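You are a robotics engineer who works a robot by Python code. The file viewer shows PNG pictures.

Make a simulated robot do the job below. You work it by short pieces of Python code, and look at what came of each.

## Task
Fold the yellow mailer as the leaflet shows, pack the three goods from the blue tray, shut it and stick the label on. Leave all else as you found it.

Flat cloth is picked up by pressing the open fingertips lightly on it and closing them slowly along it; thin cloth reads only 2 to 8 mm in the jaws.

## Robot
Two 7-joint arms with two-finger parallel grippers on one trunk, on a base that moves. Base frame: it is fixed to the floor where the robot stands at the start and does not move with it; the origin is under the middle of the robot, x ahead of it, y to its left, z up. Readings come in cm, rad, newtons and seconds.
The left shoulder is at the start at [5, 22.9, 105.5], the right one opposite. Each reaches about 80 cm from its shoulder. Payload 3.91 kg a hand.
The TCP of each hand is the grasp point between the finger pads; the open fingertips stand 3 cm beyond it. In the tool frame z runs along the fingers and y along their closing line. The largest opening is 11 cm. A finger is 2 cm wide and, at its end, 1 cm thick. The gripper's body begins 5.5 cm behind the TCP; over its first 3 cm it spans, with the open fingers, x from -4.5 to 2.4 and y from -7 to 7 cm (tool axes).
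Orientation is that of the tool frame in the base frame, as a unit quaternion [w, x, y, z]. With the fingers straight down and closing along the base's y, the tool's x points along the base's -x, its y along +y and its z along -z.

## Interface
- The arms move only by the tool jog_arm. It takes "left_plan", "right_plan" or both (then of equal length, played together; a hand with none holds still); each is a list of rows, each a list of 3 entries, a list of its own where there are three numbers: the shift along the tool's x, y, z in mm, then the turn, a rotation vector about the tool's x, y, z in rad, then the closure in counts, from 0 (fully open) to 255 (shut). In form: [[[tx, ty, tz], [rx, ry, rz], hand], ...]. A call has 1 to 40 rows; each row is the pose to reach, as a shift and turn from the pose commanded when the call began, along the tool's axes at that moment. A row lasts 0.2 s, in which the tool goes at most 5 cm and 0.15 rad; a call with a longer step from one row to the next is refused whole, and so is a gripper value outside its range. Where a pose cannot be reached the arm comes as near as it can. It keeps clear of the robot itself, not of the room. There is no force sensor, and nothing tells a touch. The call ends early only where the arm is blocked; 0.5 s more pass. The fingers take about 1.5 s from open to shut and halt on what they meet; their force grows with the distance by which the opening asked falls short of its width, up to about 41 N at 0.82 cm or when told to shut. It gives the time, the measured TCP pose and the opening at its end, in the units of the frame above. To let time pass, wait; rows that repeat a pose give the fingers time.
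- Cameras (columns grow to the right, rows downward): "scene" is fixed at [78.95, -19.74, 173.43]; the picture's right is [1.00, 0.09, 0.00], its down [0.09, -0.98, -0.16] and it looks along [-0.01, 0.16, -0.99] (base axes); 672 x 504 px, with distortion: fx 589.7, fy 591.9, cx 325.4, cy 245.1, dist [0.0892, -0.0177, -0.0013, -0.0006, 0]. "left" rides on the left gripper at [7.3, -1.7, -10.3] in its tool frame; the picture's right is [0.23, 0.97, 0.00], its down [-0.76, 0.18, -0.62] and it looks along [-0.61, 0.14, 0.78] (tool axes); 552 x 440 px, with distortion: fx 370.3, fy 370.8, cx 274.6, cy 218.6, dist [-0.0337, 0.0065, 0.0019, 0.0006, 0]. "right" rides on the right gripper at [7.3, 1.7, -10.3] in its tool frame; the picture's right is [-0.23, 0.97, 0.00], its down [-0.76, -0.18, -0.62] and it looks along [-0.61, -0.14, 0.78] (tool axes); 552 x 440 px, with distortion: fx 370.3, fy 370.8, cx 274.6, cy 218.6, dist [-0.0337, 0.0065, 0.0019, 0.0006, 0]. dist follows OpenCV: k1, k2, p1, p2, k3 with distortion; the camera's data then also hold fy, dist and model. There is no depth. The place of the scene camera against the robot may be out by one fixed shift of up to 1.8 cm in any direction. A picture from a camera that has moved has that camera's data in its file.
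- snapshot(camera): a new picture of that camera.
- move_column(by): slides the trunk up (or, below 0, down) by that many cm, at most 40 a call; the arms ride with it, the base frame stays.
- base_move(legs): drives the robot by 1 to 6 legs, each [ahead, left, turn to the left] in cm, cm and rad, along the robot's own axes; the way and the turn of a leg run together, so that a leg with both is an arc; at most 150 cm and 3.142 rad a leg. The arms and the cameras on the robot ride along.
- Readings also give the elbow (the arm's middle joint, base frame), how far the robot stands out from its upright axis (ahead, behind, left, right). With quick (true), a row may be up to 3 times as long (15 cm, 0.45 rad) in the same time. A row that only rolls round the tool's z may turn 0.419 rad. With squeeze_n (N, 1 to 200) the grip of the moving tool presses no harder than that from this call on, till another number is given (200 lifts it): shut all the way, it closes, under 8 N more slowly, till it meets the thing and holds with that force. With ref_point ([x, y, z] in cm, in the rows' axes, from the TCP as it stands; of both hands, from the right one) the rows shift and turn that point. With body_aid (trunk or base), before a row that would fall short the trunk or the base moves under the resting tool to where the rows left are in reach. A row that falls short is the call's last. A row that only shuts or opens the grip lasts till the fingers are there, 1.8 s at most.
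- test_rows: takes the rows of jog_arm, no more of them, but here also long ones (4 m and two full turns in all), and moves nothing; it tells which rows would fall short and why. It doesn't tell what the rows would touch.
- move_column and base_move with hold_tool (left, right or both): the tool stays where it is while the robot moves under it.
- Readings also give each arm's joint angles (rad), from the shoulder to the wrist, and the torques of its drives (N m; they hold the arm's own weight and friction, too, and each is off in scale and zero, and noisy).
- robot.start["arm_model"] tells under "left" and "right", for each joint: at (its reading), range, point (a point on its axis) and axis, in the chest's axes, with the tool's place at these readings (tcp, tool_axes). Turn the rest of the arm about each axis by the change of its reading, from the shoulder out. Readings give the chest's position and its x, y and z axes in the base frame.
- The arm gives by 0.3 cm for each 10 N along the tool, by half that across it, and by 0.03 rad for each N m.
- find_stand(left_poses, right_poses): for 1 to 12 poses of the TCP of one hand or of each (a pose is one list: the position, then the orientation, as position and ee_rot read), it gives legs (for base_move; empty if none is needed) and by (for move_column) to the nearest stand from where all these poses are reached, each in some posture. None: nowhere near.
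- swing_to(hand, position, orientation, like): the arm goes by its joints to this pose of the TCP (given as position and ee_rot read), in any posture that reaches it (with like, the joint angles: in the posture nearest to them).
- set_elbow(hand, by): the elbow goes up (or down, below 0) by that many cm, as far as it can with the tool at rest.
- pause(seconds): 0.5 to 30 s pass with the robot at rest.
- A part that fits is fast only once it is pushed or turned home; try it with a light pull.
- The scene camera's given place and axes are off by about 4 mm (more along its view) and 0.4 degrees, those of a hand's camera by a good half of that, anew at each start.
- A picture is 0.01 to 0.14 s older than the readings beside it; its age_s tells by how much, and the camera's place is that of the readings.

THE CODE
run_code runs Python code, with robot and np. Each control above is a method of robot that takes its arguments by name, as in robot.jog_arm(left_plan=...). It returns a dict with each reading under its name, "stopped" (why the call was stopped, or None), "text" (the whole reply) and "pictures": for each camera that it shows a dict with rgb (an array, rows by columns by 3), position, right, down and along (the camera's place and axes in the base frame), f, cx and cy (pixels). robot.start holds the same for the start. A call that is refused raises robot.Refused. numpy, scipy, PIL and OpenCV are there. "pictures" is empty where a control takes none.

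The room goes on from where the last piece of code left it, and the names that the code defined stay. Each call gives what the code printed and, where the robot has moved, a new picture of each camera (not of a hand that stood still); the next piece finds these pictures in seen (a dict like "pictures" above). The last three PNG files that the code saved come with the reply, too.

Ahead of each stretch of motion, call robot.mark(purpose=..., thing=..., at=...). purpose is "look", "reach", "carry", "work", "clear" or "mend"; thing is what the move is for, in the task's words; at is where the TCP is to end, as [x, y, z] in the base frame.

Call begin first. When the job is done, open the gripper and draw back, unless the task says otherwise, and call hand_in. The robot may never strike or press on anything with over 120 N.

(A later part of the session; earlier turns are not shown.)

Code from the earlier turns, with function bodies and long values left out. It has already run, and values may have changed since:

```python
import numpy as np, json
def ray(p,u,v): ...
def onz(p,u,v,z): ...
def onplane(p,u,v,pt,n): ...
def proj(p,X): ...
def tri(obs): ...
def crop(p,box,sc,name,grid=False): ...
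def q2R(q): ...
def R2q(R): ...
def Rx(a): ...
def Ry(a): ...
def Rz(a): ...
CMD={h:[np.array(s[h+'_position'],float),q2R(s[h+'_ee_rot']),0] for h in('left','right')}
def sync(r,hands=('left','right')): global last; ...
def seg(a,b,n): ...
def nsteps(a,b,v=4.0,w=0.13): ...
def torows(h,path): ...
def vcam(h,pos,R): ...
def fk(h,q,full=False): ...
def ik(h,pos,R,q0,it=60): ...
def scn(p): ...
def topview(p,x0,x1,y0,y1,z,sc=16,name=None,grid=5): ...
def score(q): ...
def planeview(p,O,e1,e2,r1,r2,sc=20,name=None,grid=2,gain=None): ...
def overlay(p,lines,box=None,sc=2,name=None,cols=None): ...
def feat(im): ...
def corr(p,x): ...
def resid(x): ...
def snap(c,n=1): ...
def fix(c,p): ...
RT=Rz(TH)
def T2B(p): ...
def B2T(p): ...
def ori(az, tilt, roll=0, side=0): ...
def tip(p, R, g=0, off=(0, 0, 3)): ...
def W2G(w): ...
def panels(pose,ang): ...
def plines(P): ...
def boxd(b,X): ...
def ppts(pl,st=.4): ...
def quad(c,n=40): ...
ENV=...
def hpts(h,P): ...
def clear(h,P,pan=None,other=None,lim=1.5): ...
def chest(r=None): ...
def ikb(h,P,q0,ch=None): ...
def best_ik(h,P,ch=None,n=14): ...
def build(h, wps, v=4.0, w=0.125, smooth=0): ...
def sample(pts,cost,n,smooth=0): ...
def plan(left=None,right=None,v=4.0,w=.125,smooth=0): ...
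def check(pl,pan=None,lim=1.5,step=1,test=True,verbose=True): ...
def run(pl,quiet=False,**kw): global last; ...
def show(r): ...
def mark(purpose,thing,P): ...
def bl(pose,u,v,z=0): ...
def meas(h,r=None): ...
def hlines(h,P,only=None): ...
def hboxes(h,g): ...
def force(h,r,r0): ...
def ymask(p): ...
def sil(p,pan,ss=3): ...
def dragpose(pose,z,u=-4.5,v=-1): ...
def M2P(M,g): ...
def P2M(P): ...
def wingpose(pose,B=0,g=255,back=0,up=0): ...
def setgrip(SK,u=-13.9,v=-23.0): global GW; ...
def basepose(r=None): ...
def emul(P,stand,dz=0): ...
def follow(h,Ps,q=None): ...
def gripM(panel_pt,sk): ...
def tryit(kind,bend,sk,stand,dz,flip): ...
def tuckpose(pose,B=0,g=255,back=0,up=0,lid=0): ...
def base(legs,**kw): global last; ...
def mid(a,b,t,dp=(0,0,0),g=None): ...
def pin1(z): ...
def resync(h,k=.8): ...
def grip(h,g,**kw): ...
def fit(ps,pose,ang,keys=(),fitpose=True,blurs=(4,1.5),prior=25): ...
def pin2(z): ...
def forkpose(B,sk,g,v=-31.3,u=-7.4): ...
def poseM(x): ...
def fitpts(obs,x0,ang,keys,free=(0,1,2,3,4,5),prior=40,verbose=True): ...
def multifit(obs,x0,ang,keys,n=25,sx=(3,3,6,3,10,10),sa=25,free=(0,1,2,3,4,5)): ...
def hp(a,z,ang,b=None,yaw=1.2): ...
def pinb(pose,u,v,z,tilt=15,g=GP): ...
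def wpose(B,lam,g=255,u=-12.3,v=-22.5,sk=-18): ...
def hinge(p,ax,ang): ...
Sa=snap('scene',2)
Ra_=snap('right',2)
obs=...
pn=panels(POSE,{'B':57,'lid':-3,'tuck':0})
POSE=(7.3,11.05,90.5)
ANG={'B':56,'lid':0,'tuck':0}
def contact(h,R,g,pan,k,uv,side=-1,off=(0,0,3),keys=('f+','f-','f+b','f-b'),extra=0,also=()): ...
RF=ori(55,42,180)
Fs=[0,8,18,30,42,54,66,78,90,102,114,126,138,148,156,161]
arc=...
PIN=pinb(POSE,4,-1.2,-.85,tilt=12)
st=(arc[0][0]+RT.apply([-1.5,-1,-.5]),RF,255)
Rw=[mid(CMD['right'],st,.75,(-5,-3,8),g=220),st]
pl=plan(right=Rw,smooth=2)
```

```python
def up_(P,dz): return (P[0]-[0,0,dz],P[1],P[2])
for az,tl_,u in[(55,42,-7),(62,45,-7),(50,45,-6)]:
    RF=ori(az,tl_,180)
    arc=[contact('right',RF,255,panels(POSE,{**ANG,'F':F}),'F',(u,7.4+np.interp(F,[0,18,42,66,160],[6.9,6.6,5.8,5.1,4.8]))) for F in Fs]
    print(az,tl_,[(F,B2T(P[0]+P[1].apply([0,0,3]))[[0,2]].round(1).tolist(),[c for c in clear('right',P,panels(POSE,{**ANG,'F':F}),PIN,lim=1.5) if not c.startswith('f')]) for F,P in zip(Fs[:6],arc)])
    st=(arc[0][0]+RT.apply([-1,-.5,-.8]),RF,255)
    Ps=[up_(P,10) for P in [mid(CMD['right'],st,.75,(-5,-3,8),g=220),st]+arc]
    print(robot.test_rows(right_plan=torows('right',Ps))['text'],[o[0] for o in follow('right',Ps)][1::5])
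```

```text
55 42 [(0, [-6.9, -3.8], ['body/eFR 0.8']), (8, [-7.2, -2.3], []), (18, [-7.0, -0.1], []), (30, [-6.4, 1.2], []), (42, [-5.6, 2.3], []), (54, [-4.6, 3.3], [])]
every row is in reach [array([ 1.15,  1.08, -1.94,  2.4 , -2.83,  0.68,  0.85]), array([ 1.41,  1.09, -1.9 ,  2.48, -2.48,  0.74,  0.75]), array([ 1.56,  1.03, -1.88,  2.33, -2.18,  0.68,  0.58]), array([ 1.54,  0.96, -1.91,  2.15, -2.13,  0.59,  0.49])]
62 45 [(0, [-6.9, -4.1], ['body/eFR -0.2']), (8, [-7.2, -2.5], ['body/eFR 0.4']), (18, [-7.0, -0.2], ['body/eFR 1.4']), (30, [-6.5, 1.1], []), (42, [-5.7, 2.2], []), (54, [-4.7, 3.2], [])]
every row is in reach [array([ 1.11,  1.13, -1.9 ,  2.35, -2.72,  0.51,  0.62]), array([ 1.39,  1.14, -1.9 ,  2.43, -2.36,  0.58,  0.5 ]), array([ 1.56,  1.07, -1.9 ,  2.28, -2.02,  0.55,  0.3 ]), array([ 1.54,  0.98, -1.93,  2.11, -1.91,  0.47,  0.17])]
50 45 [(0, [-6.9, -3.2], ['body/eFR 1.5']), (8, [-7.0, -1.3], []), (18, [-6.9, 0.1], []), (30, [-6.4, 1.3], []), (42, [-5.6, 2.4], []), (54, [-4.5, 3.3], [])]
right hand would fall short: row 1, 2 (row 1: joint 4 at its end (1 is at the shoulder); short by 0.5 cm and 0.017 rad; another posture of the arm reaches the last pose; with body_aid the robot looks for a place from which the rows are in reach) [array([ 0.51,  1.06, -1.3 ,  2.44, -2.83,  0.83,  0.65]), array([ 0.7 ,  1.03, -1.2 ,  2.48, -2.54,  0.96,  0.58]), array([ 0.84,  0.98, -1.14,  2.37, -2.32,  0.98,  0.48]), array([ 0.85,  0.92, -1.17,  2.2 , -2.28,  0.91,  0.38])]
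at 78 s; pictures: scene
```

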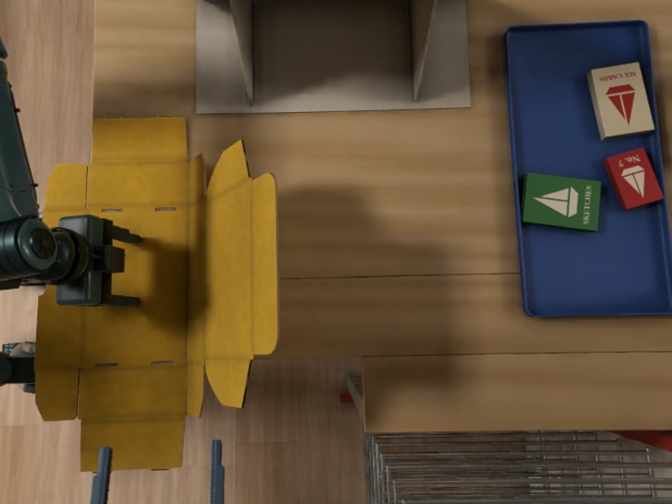

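```python
RF=ori(55,42,180)
arc=[contact('right',RF,255,panels(POSE,{**ANG,'F':F}),'F',(-7,7.4+np.interp(F,[0,18,42,66,160],[6.9,6.6,5.8,5.1,4.8]))) for F in Fs]
st=(arc[0][0]+RT.apply([-1,-.5,-.6]),RF,255)
mark('reach','yellow mailer front wall',st)
r=robot.move_column(by=12,hold_tool='both');last=r;show(r)
resync('right')
Lc=CMD['left']
Lw=[(Lc[0]+[0,0,1.6],Lc[1],Lc[2],1),(PIN[0]+[0,0,1.8],PIN[1],PIN[2],1.5),PIN+(.7,)]
Rw=[mid(CMD['right'],st,.72,(-5,-3,8),g=220),st]
pl=plan(Lw,Rw,smooth=0);pl['right']=plan(right=Rw,smooth=2)['right'] if len(plan(right=Rw)['right'])==len(pl['left']) else pl['right']
check(pl,panels(POSE,ANG),lim=1.0,step=1)
```

```text
t 80.8 stopped None chest [2.21, -17.27, 117.22]
left tipT [ 7.06 13.16  0.3 ] errT [ 0.1  -0.04  0.73] 0.006 w 7.88 q [ 1.67  0.2  -2.    1.67 -1.79  1.14 -1.58] tau [5.77, 0.93, 2.29, -0.52, 0.35, -0.08, -0.05]
right tipT [15.53 -8.79 14.87] errT [-0.33 -0.16 -0.  ] 0.003 w 10.98 q [ 1.42  0.81 -1.64  0.93 -0.27  1.45 -1.6 ] tau [16.17, 0.25, 4.75, 0.7, 0.87, 0.1, 0.14]
left 0 ['f+/table 0.1', 'f-/table 0.2', 'f+/base 0.0', 'f-/base 0.0']
left 1 ['f+/table 0.8', 'f-/table 0.8', 'f+/base 0.6', 'f-/base 0.6']
left 2 ['f+/base 0.9', 'f-/base 0.9']
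left 3 ['f+/base 0.9', 'f-/base 0.9']
left 4 ['f+/base 0.9', 'f-/base 0.9']
left 5 ['f+/base 0.9', 'f-/base 0.9']
left 6 ['f+/table 0.7', 'f-/table 0.7', 'f+/base 0.5', 'f-/base 0.5']
left 7 ['f+/table 0.3', 'f-/table 0.3', 'f+/base 0.1', 'f-/base 0.1']
left 8 ['f+/table -0.2', 'f-/table -0.2', 'f+/base -0.3', 'f-/base -0.3']
left 9 ['f+/table -0.3', 'f-/table -0.3', 'f+/base -0.4', 'f-/base -0.3']
left rows 10 min joint margin 0.57 end q [ 1.65  0.23 -1.99  1.56 -1.71  1.12 -1.75]
right 8 ['f+/F -0.3', 'f-/F 0.7', 'f+/eFR 0.9']
right rows 10 min joint margin 0.03 end q [ 1.    1.08 -1.81  2.37 -2.83  0.68  0.78]
every row is in reach
at 81 s; pictures: scene
```

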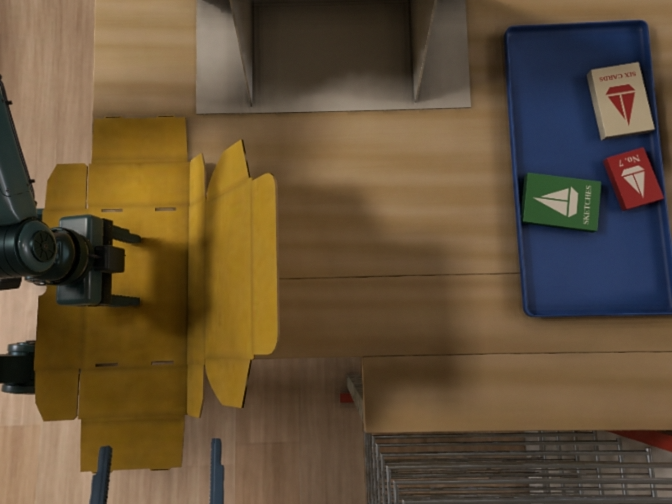

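```python
Rw=[tip((-4,-3,8),mid(CMD['right'],st,.7)[1],220),tip((-9.3,1.5,3),RF,255),tip((-9.0,2.8,-2),RF,255,),st+(2,)]
pl=plan(Lw,Rw,smooth=0);pr=plan(right=Rw,smooth=1)['right']
if len(pr)==len(pl['left']):pl['right']=pr
check({'right':pl['right']+arc},panels(POSE,ANG),lim=1.0,step=1,verbose=False)
for i,P in enumerate(pl['right']):print(i,clear('right',P,panels(POSE,ANG),pl['left'][i],lim=1.2),end=' ')
```

```text
right 7 ik err 0.048 [ 1.42  1.25 -2.01  2.48 -2.46  0.58  0.6 ]
right 8 ik err 0.021 [ 1.25  1.17 -1.96  2.48 -2.72  0.67  0.78]
right rows 27 min joint margin 0.03 end q [ 1.36  0.96 -1.77  2.12 -2.16  0.62  0.43]
right hand would fall short: row 8 (row 8: joint 4 at its end (1 is at the shoulder); short by 1.1 cm and 0.035 rad; another posture of the arm reaches the last pose; with body_aid the robot looks for a place from which the rows are in reach)
0 [] 1 [] 2 [] 3 [] 4 [] 5 [] 6 [] 7 [] 8 [] 9 [] 10 ['body/eFR 1.2']
at 81 s; pictures: scene
```

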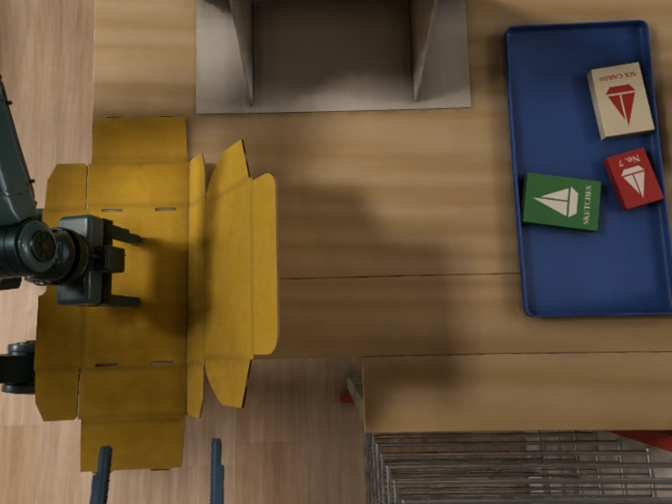

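```python
Rw=[tip((-3,-3,8),ori(80,50,180),220),tip((-9.0,2.0,2.5),ori(70,42,180),255),tip((-8.9,3.3,-2),ori(60,42,180),255),st+(2,)]
pr=plan(right=Rw,smooth=1)['right'];pls=plan(left=Lw)['left'];pls=pls+[pls[-1]]*(len(pr)-len(pls));pr=pr+[pr[-1]]*(len(pls)-len(pr))
pl={'left':pls,'right':pr}
cs=[clear('right',P,panels(POSE,ANG),pls[i],lim=.7) for i,P in enumerate(pr)];print(cs)
t=robot.test_rows(right_plan=torows('right',pr+arc))['text'];print(t)
if 'every' in t and not any(cs):
    mark('reach','yellow mailer front wall',st);r=run(pl)
    mark('work','yellow mailer front wall',arc[-1]);r=run({'right':arc[:8]})
```

```text
[[], [], [], [], [], [], [], [], [], [], []]
every row is in reach
t 83.5 stopped None chest [2.21, -17.36, 117.79]
left tipT [ 9.5  15.06  0.1 ] errT [ 0.04 -0.02  0.74] 0.007 w 7.88 q [ 1.65  0.24 -1.98  1.57 -1.71  1.13 -1.74] tau [5.71, 0.1, 1.87, -0.27, 0.56, 0.1, 0.05]
right tipT [-7.99  3.41 -4.15] errT [-0.05 -0.02  0.29] 0.005 w 1.89 q [ 0.95  1.08 -1.76  2.36 -2.83  0.68  0.76] tau [8.1, 1.78, 3.5, 4.36, -0.3, -0.53, 0.1]
t 85.7 stopped None chest [2.17, -17.36, 117.57]
left tipT [ 9.62 15.04  0.23] errT [ 0.15 -0.04  0.87] 0.012 w 7.91 q [ 1.65  0.24 -1.98  1.57 -1.71  1.13 -1.74] tau [5.45, -0.8, 1.94, 0.45, 0.72, -0.11, -0.17]
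right tipT [-2.58  3.79  4.52] errT [-0.1  -0.16  0.03] 0.01 w 0.0 q [ 1.28  1.07 -1.7   2.38 -2.32  0.77  0.58] tau [10.98, -1.58, 6.95, 2.45, -0.9, -1.39, 0.06]
at 86 s; pictures: scene, right, left
```

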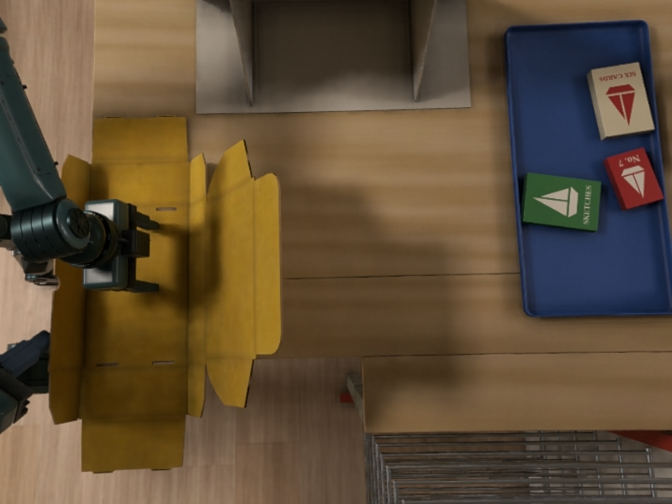

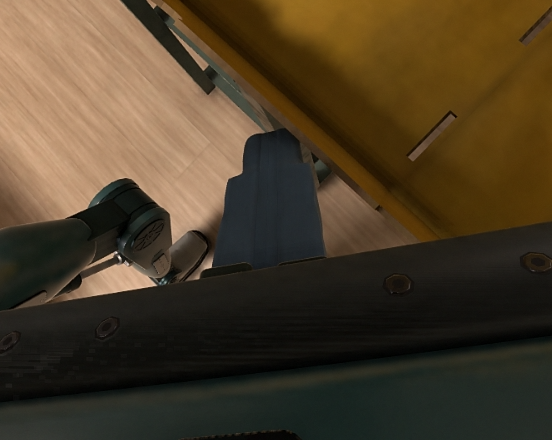

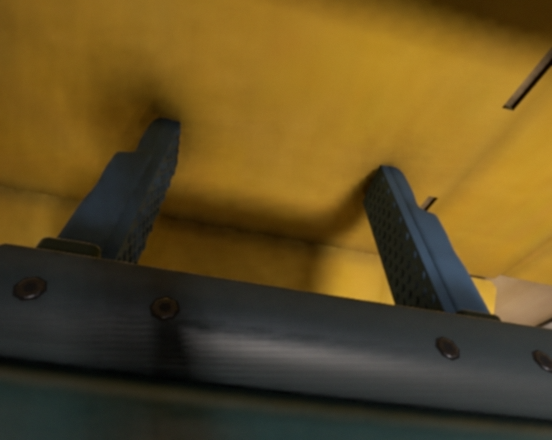

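```python
r=run({'right':arc[8:]})
Sa=snap('scene',2);La=snap('left',2);Ra_=snap('right',2)
pn=panels(POSE,{**ANG,'F':161})
overlay(Sa,plines(pn),(40,100,300,490),2.8,'a.png');overlay(La,plines(pn),(0,0,552,330),2.2,'b.png');overlay(Ra_,plines(pn),(0,0,552,330),2.2,'c.png');
```

```text
t 87.6 stopped None chest [2.09, -17.4, 117.76]
left tipT [ 9.66 15.15  0.28] errT [0.17 0.07 0.91] 0.018 w 7.91 q [ 1.65  0.24 -1.99  1.56 -1.72  1.12 -1.74] tau [5.8, -1.62, 2.59, 1.87, 1.46, 0.16, -0.07]
right tipT [3.94 3.95 2.96] errT [-0.3  -0.08  0.81] 0.006 w 0.0 q [ 1.31  0.97 -1.71  2.13 -2.15  0.65  0.39] tau [8.32, -1.05, 2.53, -2.49, -0.61, 0.37, 0.01]
at 89 s; pictures: scene, right, a.png, b.png, c.png
```

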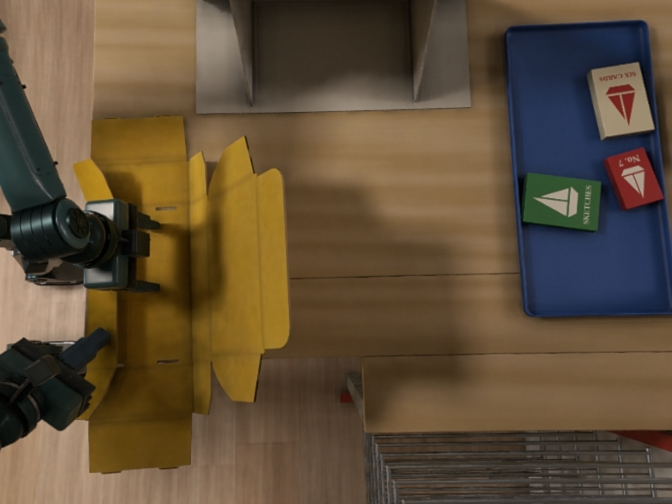

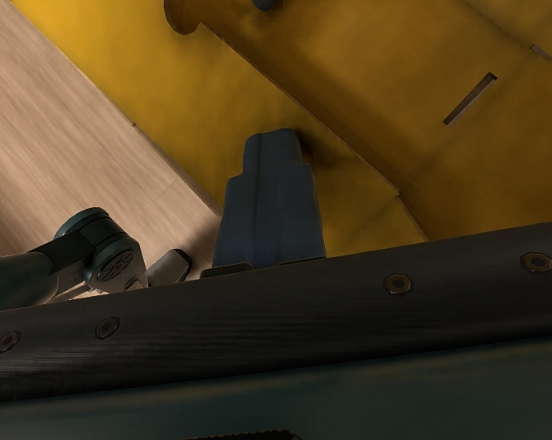

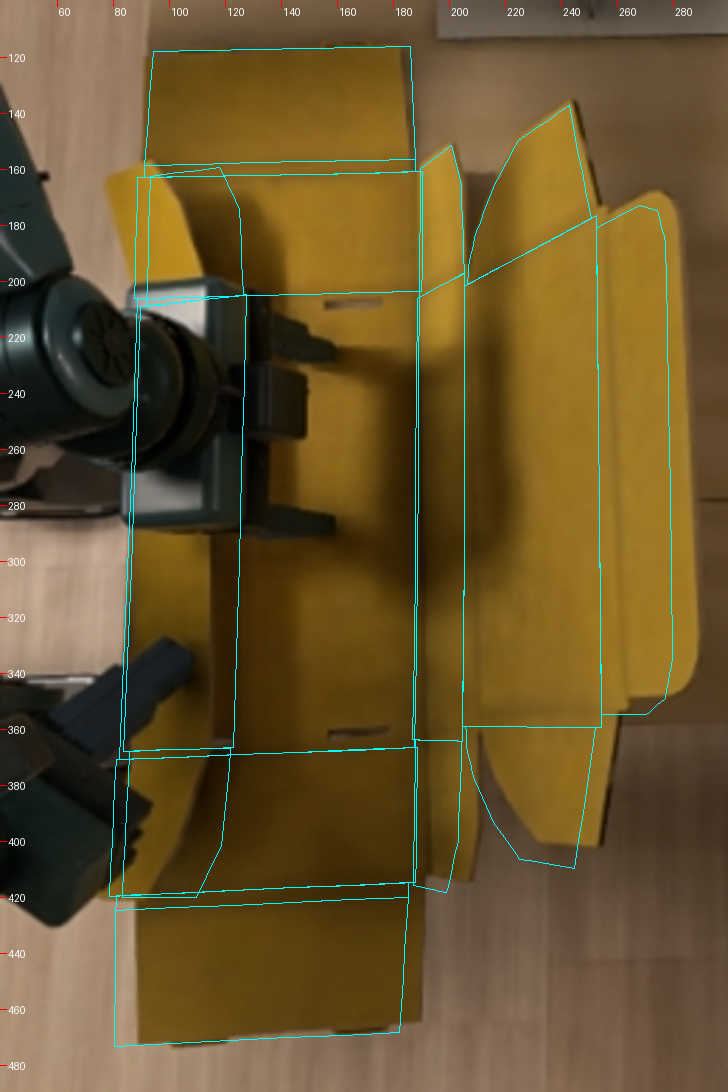

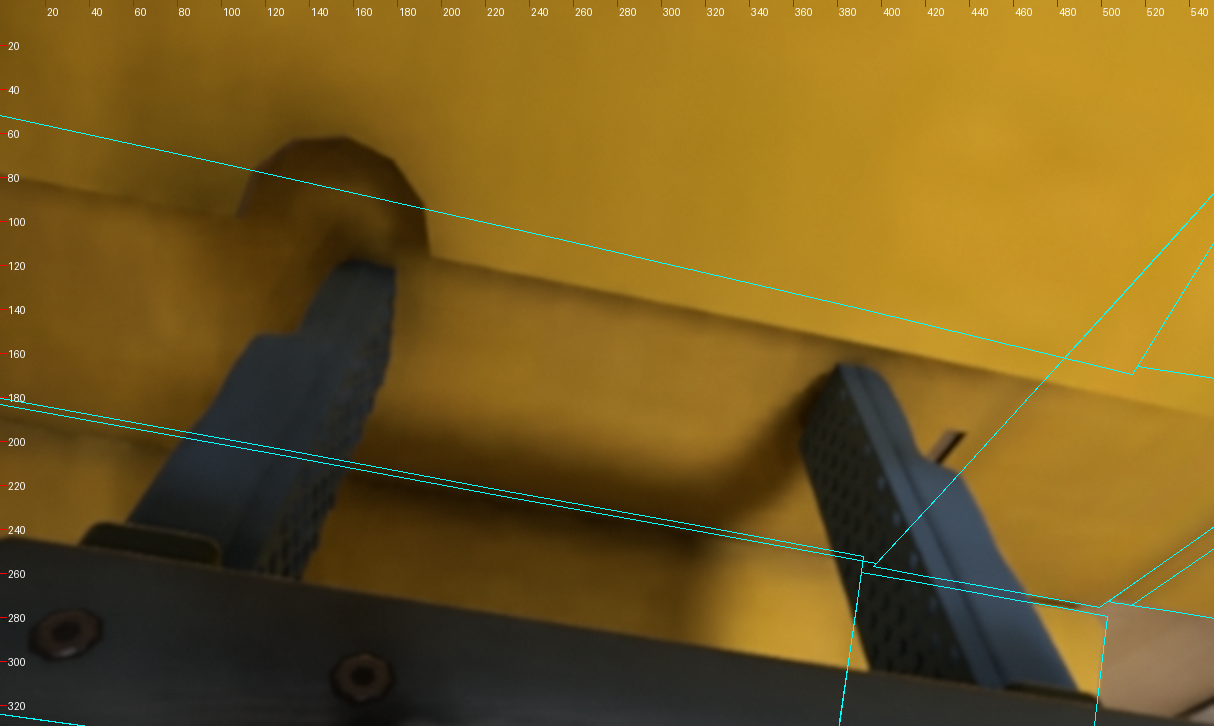

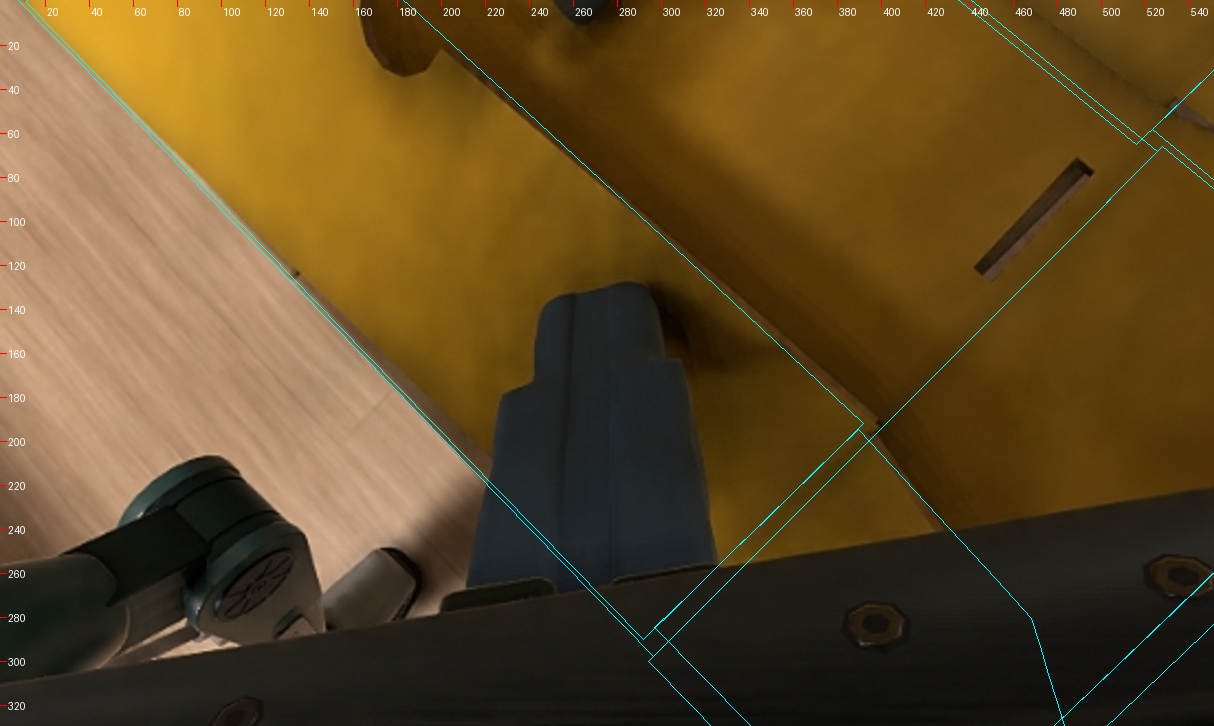

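```python
W=[tip((2.5,3.2,5),RF,255),tip((-2.5,1.5,8.5),ori(62,42,180),200),tip((-5,-1,11),ori(72,42,180),150)]
pl=plan(right=W,v=3,smooth=1);print(robot.test_rows(right_plan=torows('right',pl['right']))['text'])
mark('clear','yellow mailer front wall',W[-1]);r=run(pl)
Sa=snap('scene',2);La=snap('left',2);Ra_=snap('right',2)
PO2,A_=fit([Sa,Ra_],(7.7,11.05,92),{**ANG,'F':80},('B','lid','F'));print(PO2,A_);pn=panels(PO2,A_)
overlay(Sa,plines(pn),(20,100,300,490),2.8,'a.png');overlay(Ra_,plines(pn),(0,0,552,330),2.2,'b.png');
```

```text
every row is in reach
t 90.3 stopped None chest [2.18, -17.29, 117.79]
left tipT [ 9.67 15.15  0.27] errT [0.19 0.08 0.91] 0.013 w 7.91 q [ 1.65  0.24 -1.99  1.56 -1.72  1.13 -1.74] tau [5.63, -0.97, 2.41, 0.43, 1.11, 0.14, -0.11]
right tipT [-4.99 -1.09 11.18] errT [ 0.01 -0.07  0.19] 0.009 w 4.51 q [ 1.52  1.34 -1.68  2.39 -1.51  0.76 -0.28] tau [8.31, -1.16, 5.18, 1.43, 0.16, -0.58, 0.15]
(7.74, 11.13, 92.18) {'B': 55.6, 'lid': -0.2, 'tuck': 0, 'F': 76.6}
at 90 s; pictures: scene, right, a.png, b.png
```

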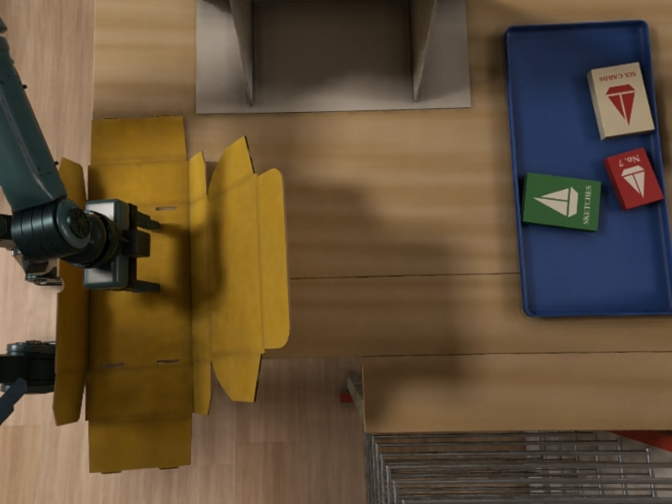

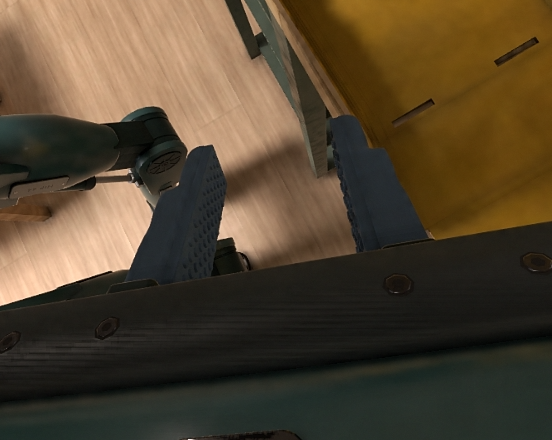

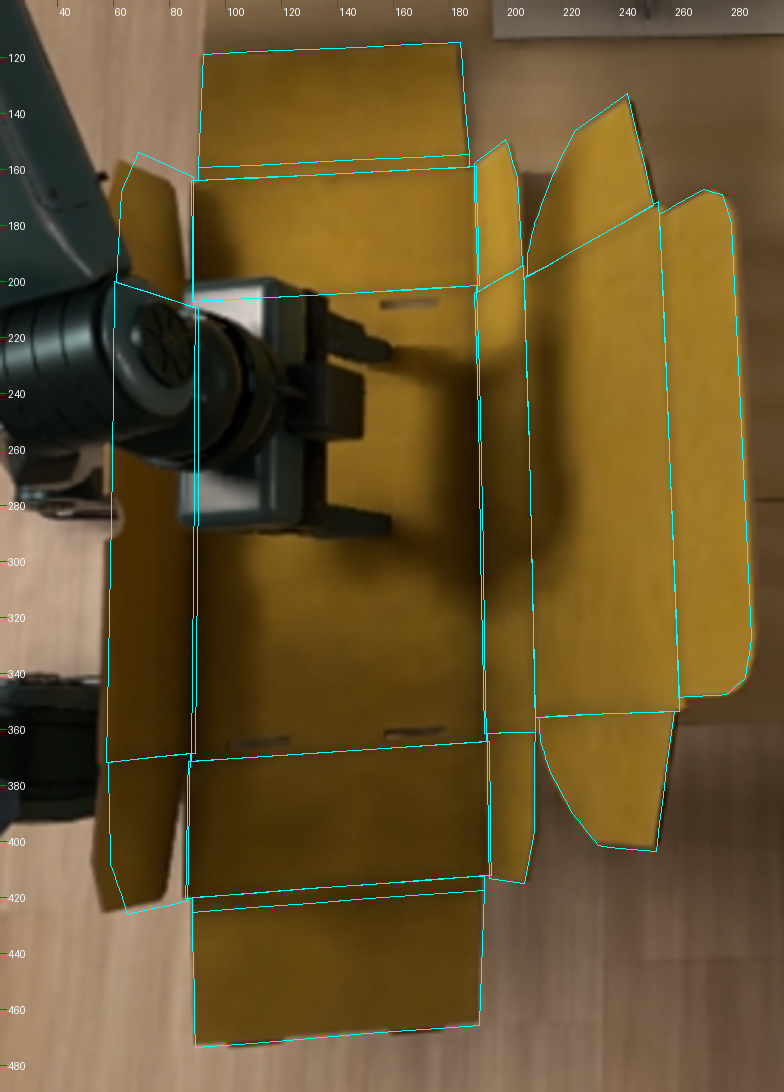

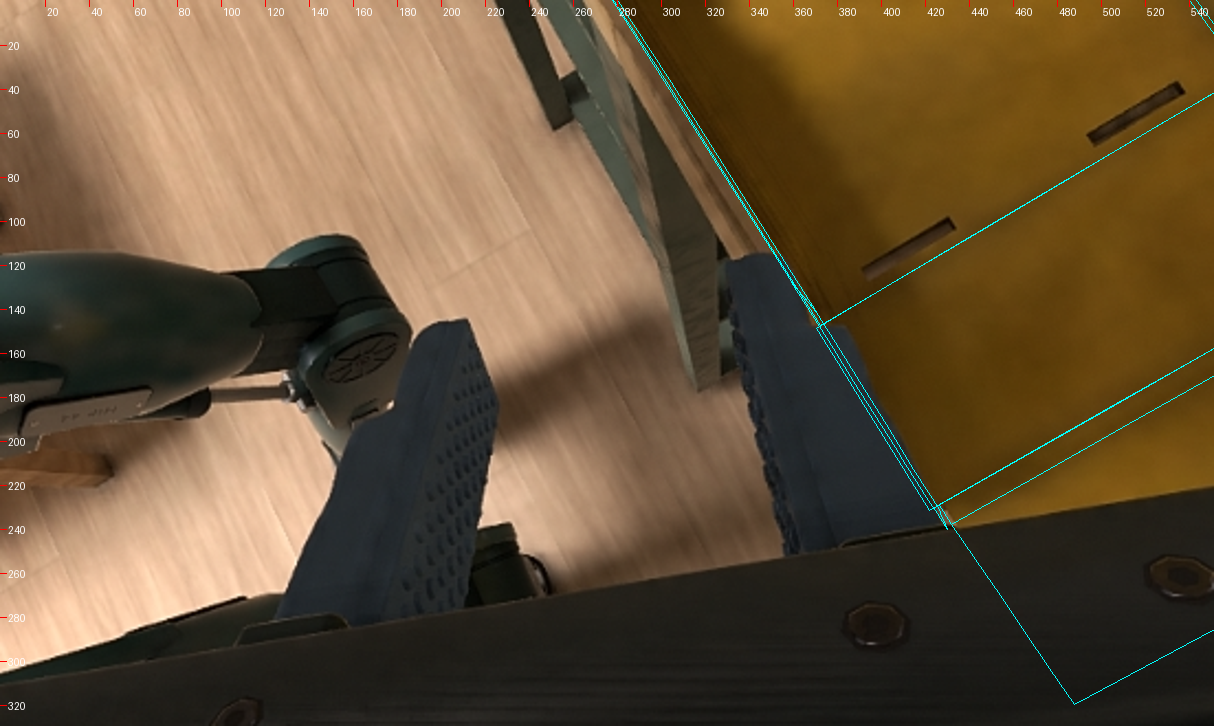

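```python
Sa=snap('scene',3);Ra_=snap('right',2)
POSE,A_=fit([Sa],(7.74,11.13,92.18),{'B':55.6,'lid':0,'tuck':0,'F':74,'eFR':-8,'eFL':-8},('F','eFR','eFL'));print(POSE,A_)
ANG=dict(A_);resync('right')
def tipT(P): return B2T(P[0]+P[1].apply([0,0,3])).round(1)
RE=ori(POSE[2],35,180)
es=[-8,5,20,38,56,74,92,110,126,140,150]
def angF(e): return {**ANG,'eFR':e,'F':np.interp(e,[-8,20,50,90,150],[74,80,80,74,62])}
arcF=[contact('right',RE,255,panels(POSE,angF(e)),'eFR',(-11.55-np.interp(e,[0,60,150],[4.4,4.8,5.0]),7.4+3.0)) for e in es]
for e,P in zip(es,arcF):print(e,tipT(P),[c for c in clear('right',P,panels(POSE,angF(e)),CMD['left'],lim=1.5) if 'eFR' not in c or c[0]!='f'])
def angB(e): return {**ANG,'eFR':74,'eBR':e,'B':np.interp(e,[0,20,50,90,150],[56,66,66,56,42])}
esB=[0,10,24,40,56,74,92,110,126,140,150]
for az,tl_ in((90,55),(80,50)):
    print(az,tl_)
    RB=ori(az,tl_,180)
    arcB=[contact('right',RB,255,panels(POSE,angB(e)),'eBR',(-11.55-np.interp(e,[0,60,150],[5.0,4.8,5.0]),-7.4-3.0)) for e in esB]
    for e,P in zip(esB,arcB):print(e,tipT(P),[c for c in clear('right',P,panels(POSE,angB(e)),CMD['left'],lim=1.2) if 'eBR' not in c or c[0]!='f'])
    print(robot.test_rows(right_plan=torows('right',arcB))['text'])
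```

```text
(7.77, 11.18, 92.09) {'B': 55.6, 'lid': 0, 'tuck': 0, 'F': 76.1, 'eFR': -10.5, 'eFL': -13.3}
-8 [-3.1 -4.8  1.8] []
5 [-1.6 -5.3  2.3] []
20 [ 0.7 -5.4  2.8] []
38 [ 2.2 -5.1  3.1] []
56 [ 3.6 -4.2  3.4] []
74 [ 4.4 -2.8  3.8] []
92 [ 4.7 -1.3  4.1] []
110 [4.4 0.3 4.4] []
126 [3.7 1.6 4.4] []
140 [3.  2.6 4.3] []
150 [2.2 3.3 4.1] []
90 55
0 [20.  -4.9  0.6] []
10 [18.1 -5.2  2. ] []
24 [16.4 -5.1  2.9] []
40 [15.  -4.6  3.5] []
56 [14.1 -3.9  4. ] []
74 [13.4 -2.5  4.6] []
92 [13.3 -0.7  5.1] []
110 [13.6  0.9  5.2] []
126 [14.3  2.3  5. ] []
140 [15.   3.3  4.6] []
150 [15.5  3.8  4.3] []
every row is in reach
80 50
0 [20.6 -4.9  0.2] []
10 [19.  -5.4  1.5] []
24 [16.5 -5.2  2.8] []
40 [15.1 -4.7  3.4] []
56 [14.  -3.9  4. ] []
74 [13.4 -2.6  4.6] []
92 [13.3 -0.9  5.1] []
110 [13.7  1.   5.2] []
126 [14.3  2.3  5. ] []
140 [15.1  3.4  4.5] []
150 [15.6  3.9  4.1] []
every row is in reach
at 90 s; pictures: scene
```

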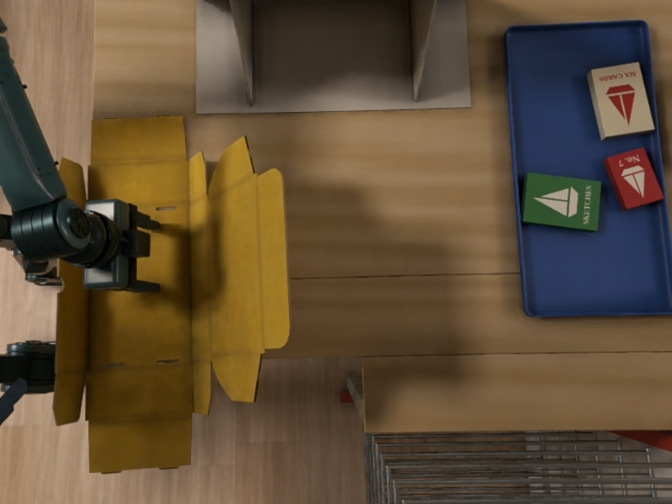

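```python
es=[-10,5,20,38,56,74,92,110,126,140,150,157]
def angF(e): return {**ANG,'eFR':e,'F':np.interp(e,[-10,20,50,90,157],[76,82,82,76,64])}
arcF=[contact('right',RE,255,panels(POSE,angF(e)),'eFR',(-11.55-np.interp(e,[0,60,150],[4.4,4.8,5.0]),7.4+3.0)) for e in es]
st=(arcF[0][0]+RT.apply([-1.3,0,.3]),RE,255)
pa=plan(right=[tip((-5.5,-3.8,7),ori(85,38,180),255),st+(2.5,)],v=2.2,smooth=1)['right']
cs=[clear('right',P,panels(POSE,ANG),CMD['left'],lim=.6) for P in pa];print(cs)
t=robot.test_rows(right_plan=torows('right',pa+arcF))['text'];print(t)
if 'every' in t and not any(cs):
    mark('work','yellow mailer right front ear',arcF[-1]);r=run({'right':pa+arcF})
    Sa=snap('scene',2);Ra_=snap('right',2);pn=panels(POSE,angF(157))
    overlay(Sa,plines(pn),(20,280,220,490),4,'a.png');overlay(Ra_,plines(pn),(0,0,552,330),2.2,'b.png');
```

```text
[[], [], [], [], []]
every row is in reach
t 94.0 stopped None chest [2.18, -17.3, 117.53]
left tipT [ 9.67 15.15  0.27] errT [0.19 0.08 0.91] 0.013 w 7.91 q [ 1.65  0.24 -1.98  1.57 -1.72  1.13 -1.74] tau [5.31, -0.69, 1.75, 0.63, 0.99, -0.05, -0.11]
right tipT [1.95 3.64 3.92] errT [0.01 0.02 0.11] 0.001 w 0.0 q [ 1.48  0.89 -1.76  1.9  -1.29  0.86 -0.78] tau [12.13, -0.91, 5.87, 1.4, 0.39, -0.49, 0.03]
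at 94 s; pictures: scene, right, a.png, b.png
```

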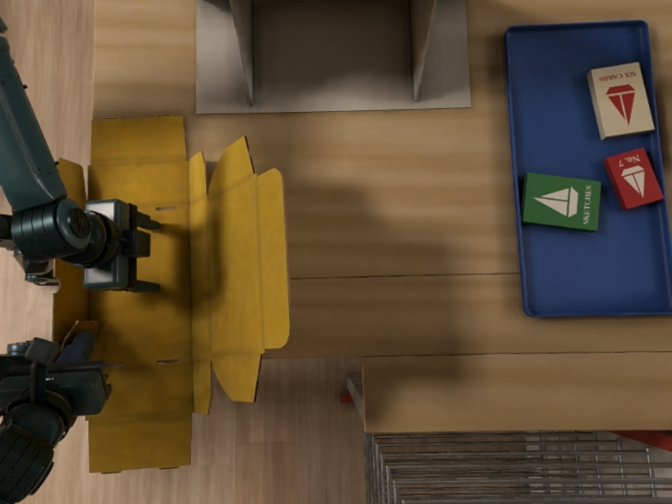

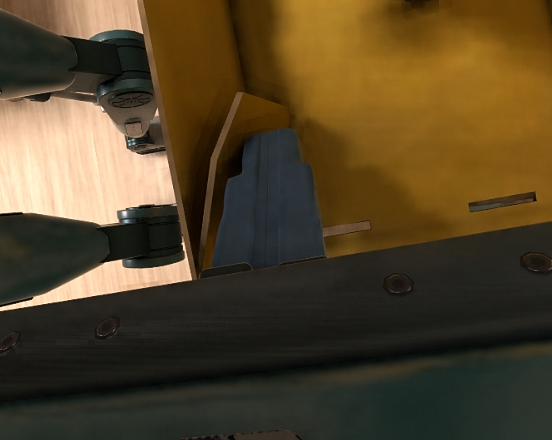

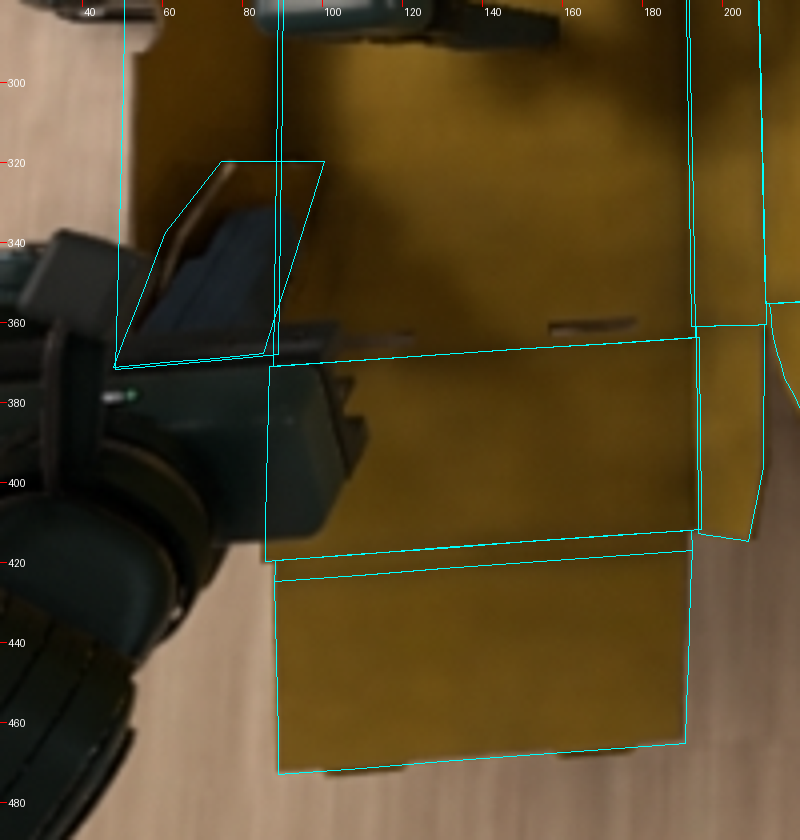

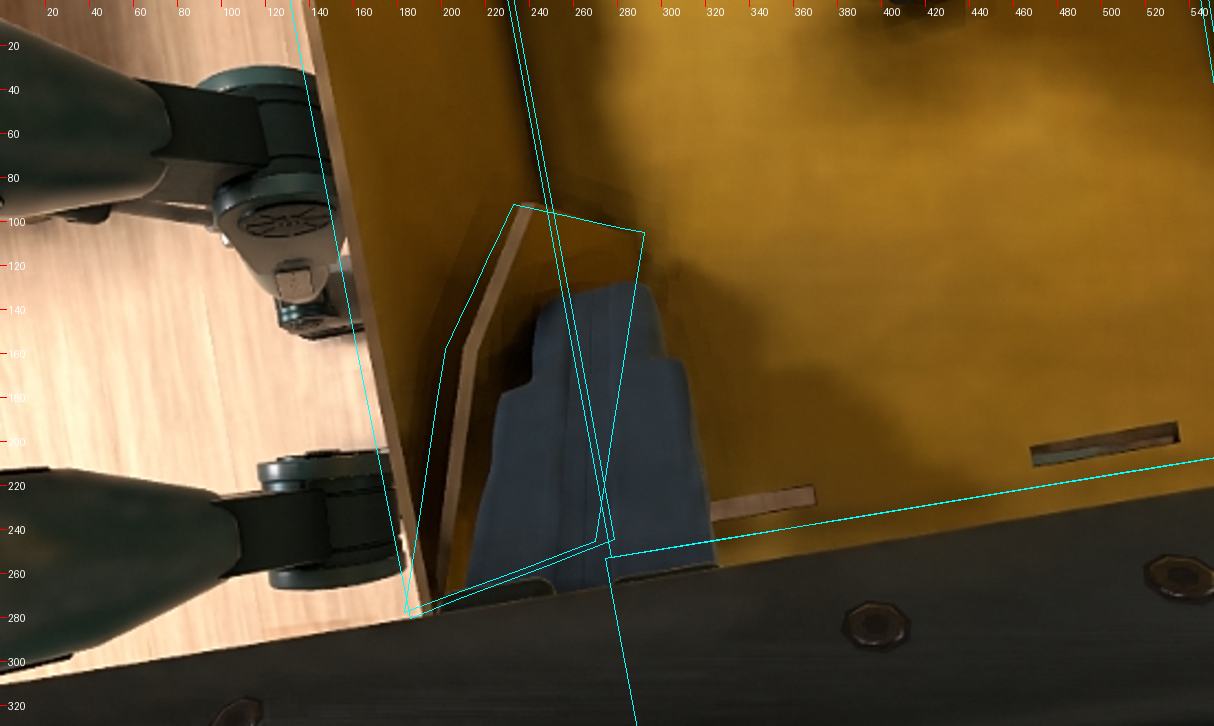

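```python
ANG['eFR']=84;ANG['F']=76
RB=ori(88,54,180)
def angB(e): return {**ANG,'eBR':e,'B':np.interp(e,[0,20,50,90,157],[56,66,66,56,44])}
esB=[0,10,24,40,56,74,92,110,126,140,150,157]
arcB=[contact('right',RB,255,panels(POSE,angB(e)),'eBR',(-11.55-np.interp(e,[0,60,150],[5.0,4.8,5.0]),-7.4-3.2)) for e in esB]
st=(arcB[0][0]+RT.apply([.9,0,-.4]),RB,255)
W=[tip((4.2,.5,7),RE,255),tip((7,-5,9),ori(90,42,180),255),tip((15,-10,4.5),RB,255),tip((20.6,-9.5,.8),RB,255),st+(2.5,)]
pa=plan(right=W,v=3,smooth=1)['right']
cs=[(i,clear('right',P,panels(POSE,ANG),CMD['left'],lim=.6)) for i,P in enumerate(pa)];print([c for c in cs if c[1]],len(pa))
t=robot.test_rows(right_plan=torows('right',pa+arcB))['text'];print(t)
```

```text
[(0, ['f+/eFR 0.4', 'f-/eFR 0.4', 'f+b/eFR 0.6']), (1, ['f+/eFR -0.1', 'f-/eFR -0.2'])] 12
every row is in reach
at 94 s; pictures: scene
```

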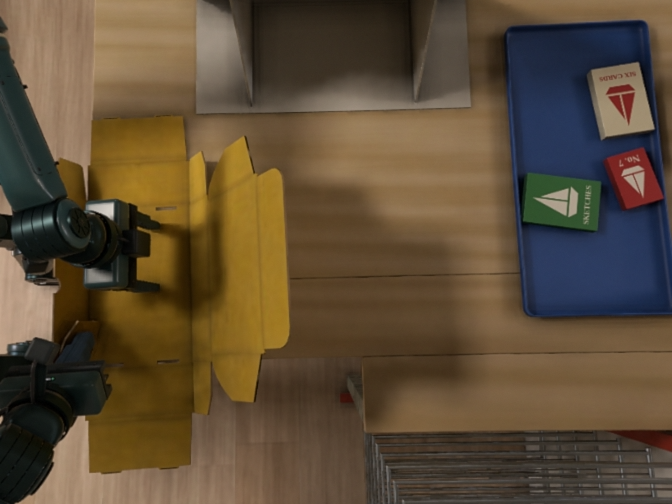

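```python
mark('reach','yellow mailer right back ear',st);r=run({'right':pa},quiet=True)
Sb=snap('scene',2)
mark('work','yellow mailer right back ear',arcB[-1]);r=run({'right':arcB})
Sa=snap('scene',2);Ra_=snap('right',2);pn=panels(POSE,angB(157))
overlay(Sb,plines(panels(POSE,ANG)),(20,280,280,490),3.5,'c.png')
overlay(Sa,plines(pn),(20,280,280,490),3.5,'a.png');overlay(Ra_,plines(pn),(0,0,552,330),2.2,'b.png');
```

```text
t 99.6 stopped None chest [2.12, -17.32, 117.57]
left tipT [ 9.64 15.15  0.27] errT [0.17 0.07 0.91] 0.01 w 7.91 q [ 1.65  0.24 -1.98  1.57 -1.72  1.13 -1.74] tau [5.22, -1.03, 2.46, 0.72, 1.02, -0.04, -0.02]
right tipT [15.84  4.    4.06] errT [ 0.08 -0.14 -0.07] 0.007 w 0.0 q [ 1.28  0.66 -1.55  1.21 -0.77  0.96 -1.39] tau [15.45, -0.84, 5.76, 1.88, 0.62, -0.38, 0.07]
at 100 s; pictures: scene, right, c.png, a.png, b.png
```

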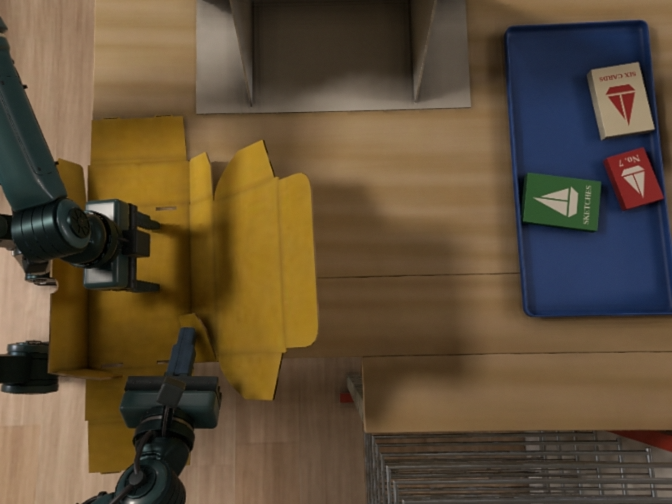

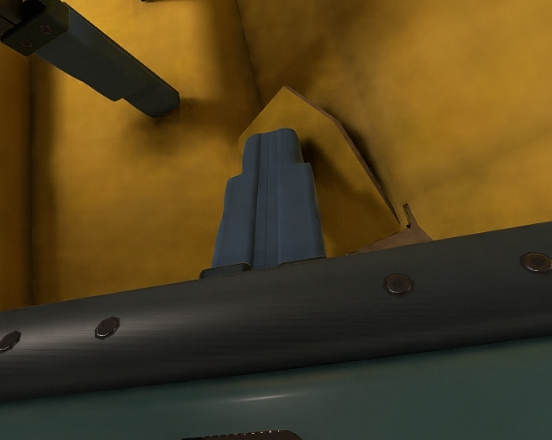

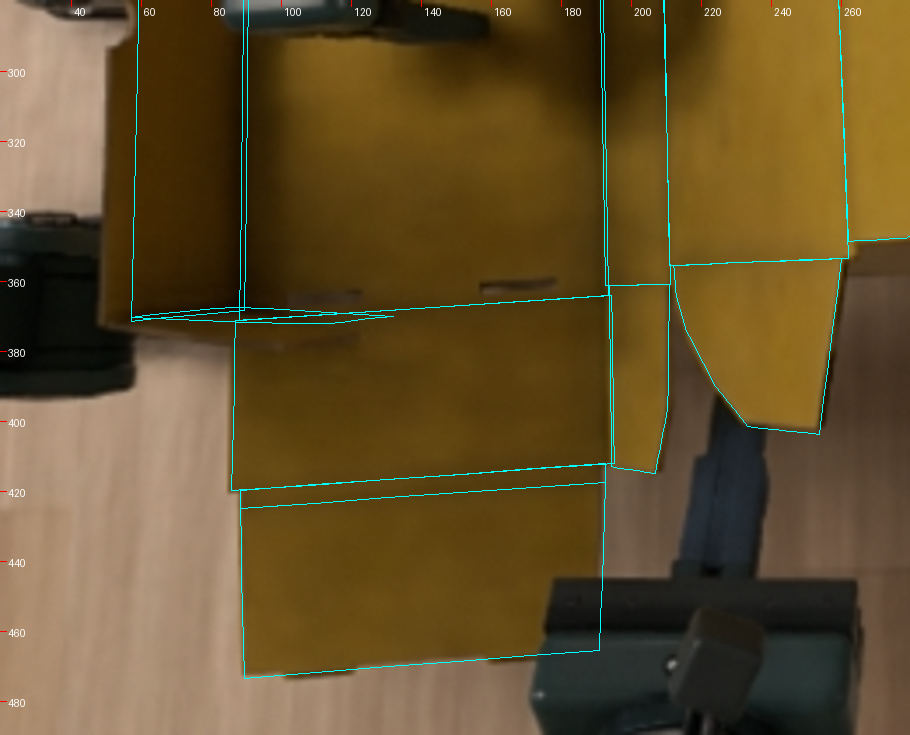

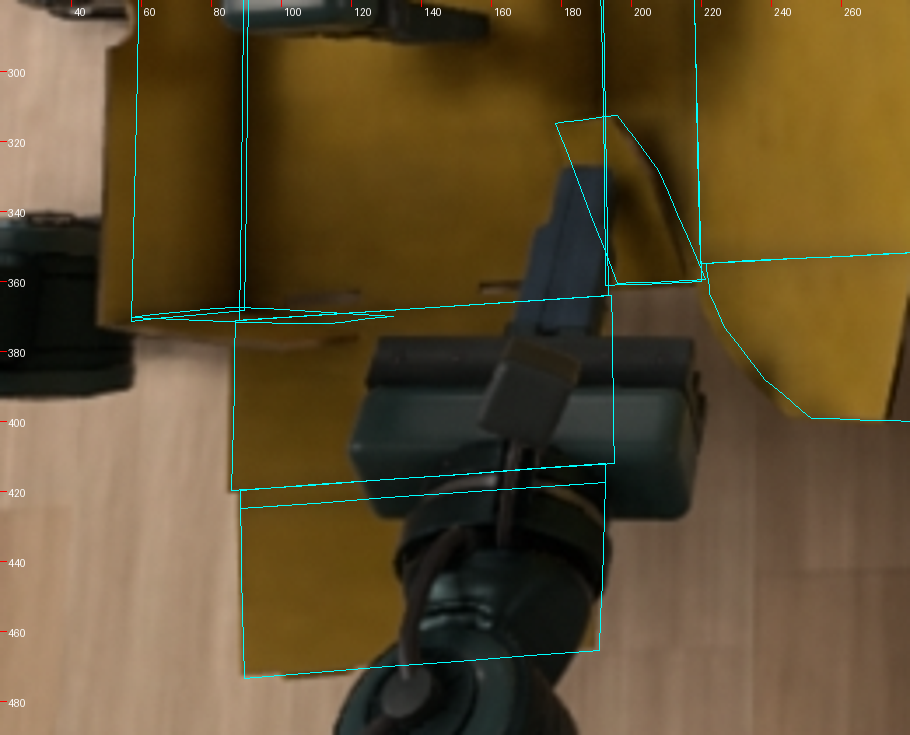

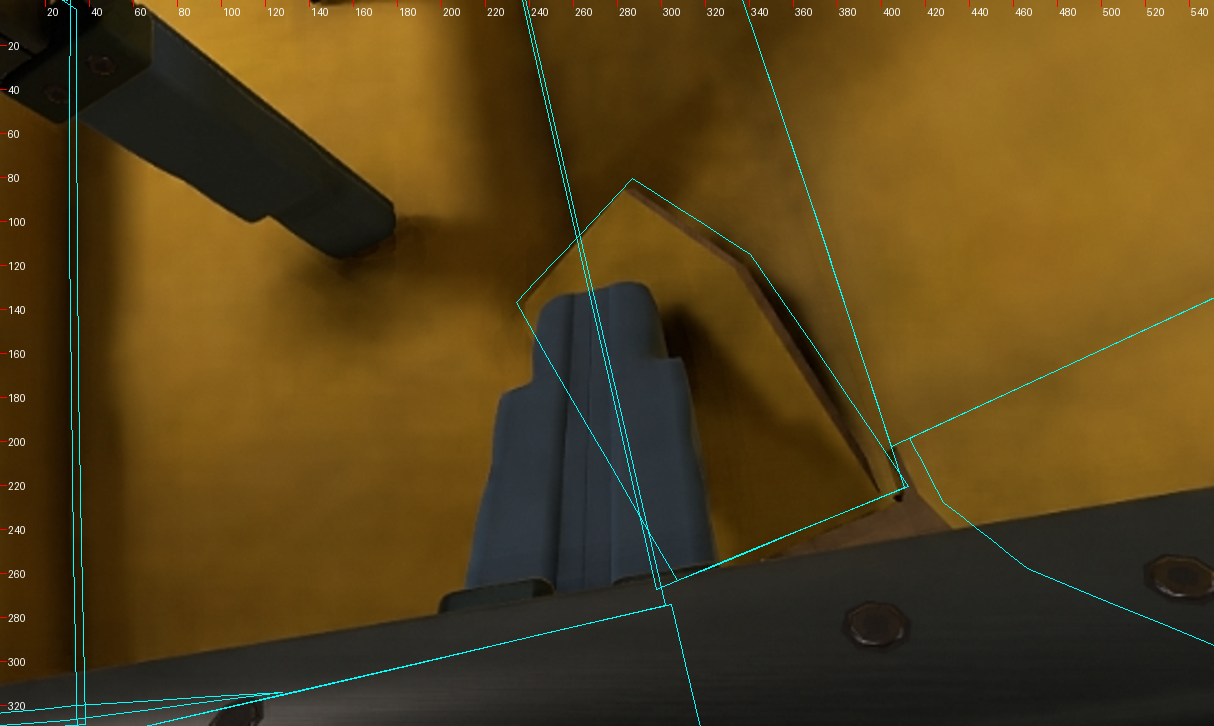

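```python
ANG.update({'F':66.5,'eFR':74})
ps=snap('scene',3);pl_=snap('left',3);pr=snap('right',3)
pan=panels(POSE,angB(157))
overlay(ps,plines(pan),(0,150,260,400),4,'a.png')
overlay(pl_,plines(pan),None,1.8,'b.png')
overlay(pr,plines(pan),None,1.8,'c.png')
print(ENV.keys())
show(last)
print(tipT(CMD['left']),tipT(CMD['right']))
```

```text
dict_keys(['table', 'easel', 'rack'])
t 99.6 stopped None chest [2.12, -17.32, 117.57]
left tipT [ 9.64 15.15  0.27] errT [0.17 0.07 0.91] 0.01 w 7.91 q [ 1.65  0.24 -1.98  1.57 -1.72  1.13 -1.74] tau [5.22, -1.03, 2.46, 0.72, 1.02, -0.04, -0.02]
right tipT [15.84  4.    4.06] errT [ 0.08 -0.14 -0.07] 0.007 w 0.0 q [ 1.28  0.66 -1.55  1.21 -0.77  0.96 -1.39] tau [15.45, -0.84, 5.76, 1.88, 0.62, -0.38, 0.07]
[ 9.4 15.1 -0.6] [15.7  4.1  4.1]
at 100 s; pictures: a.png, b.png, c.png
```

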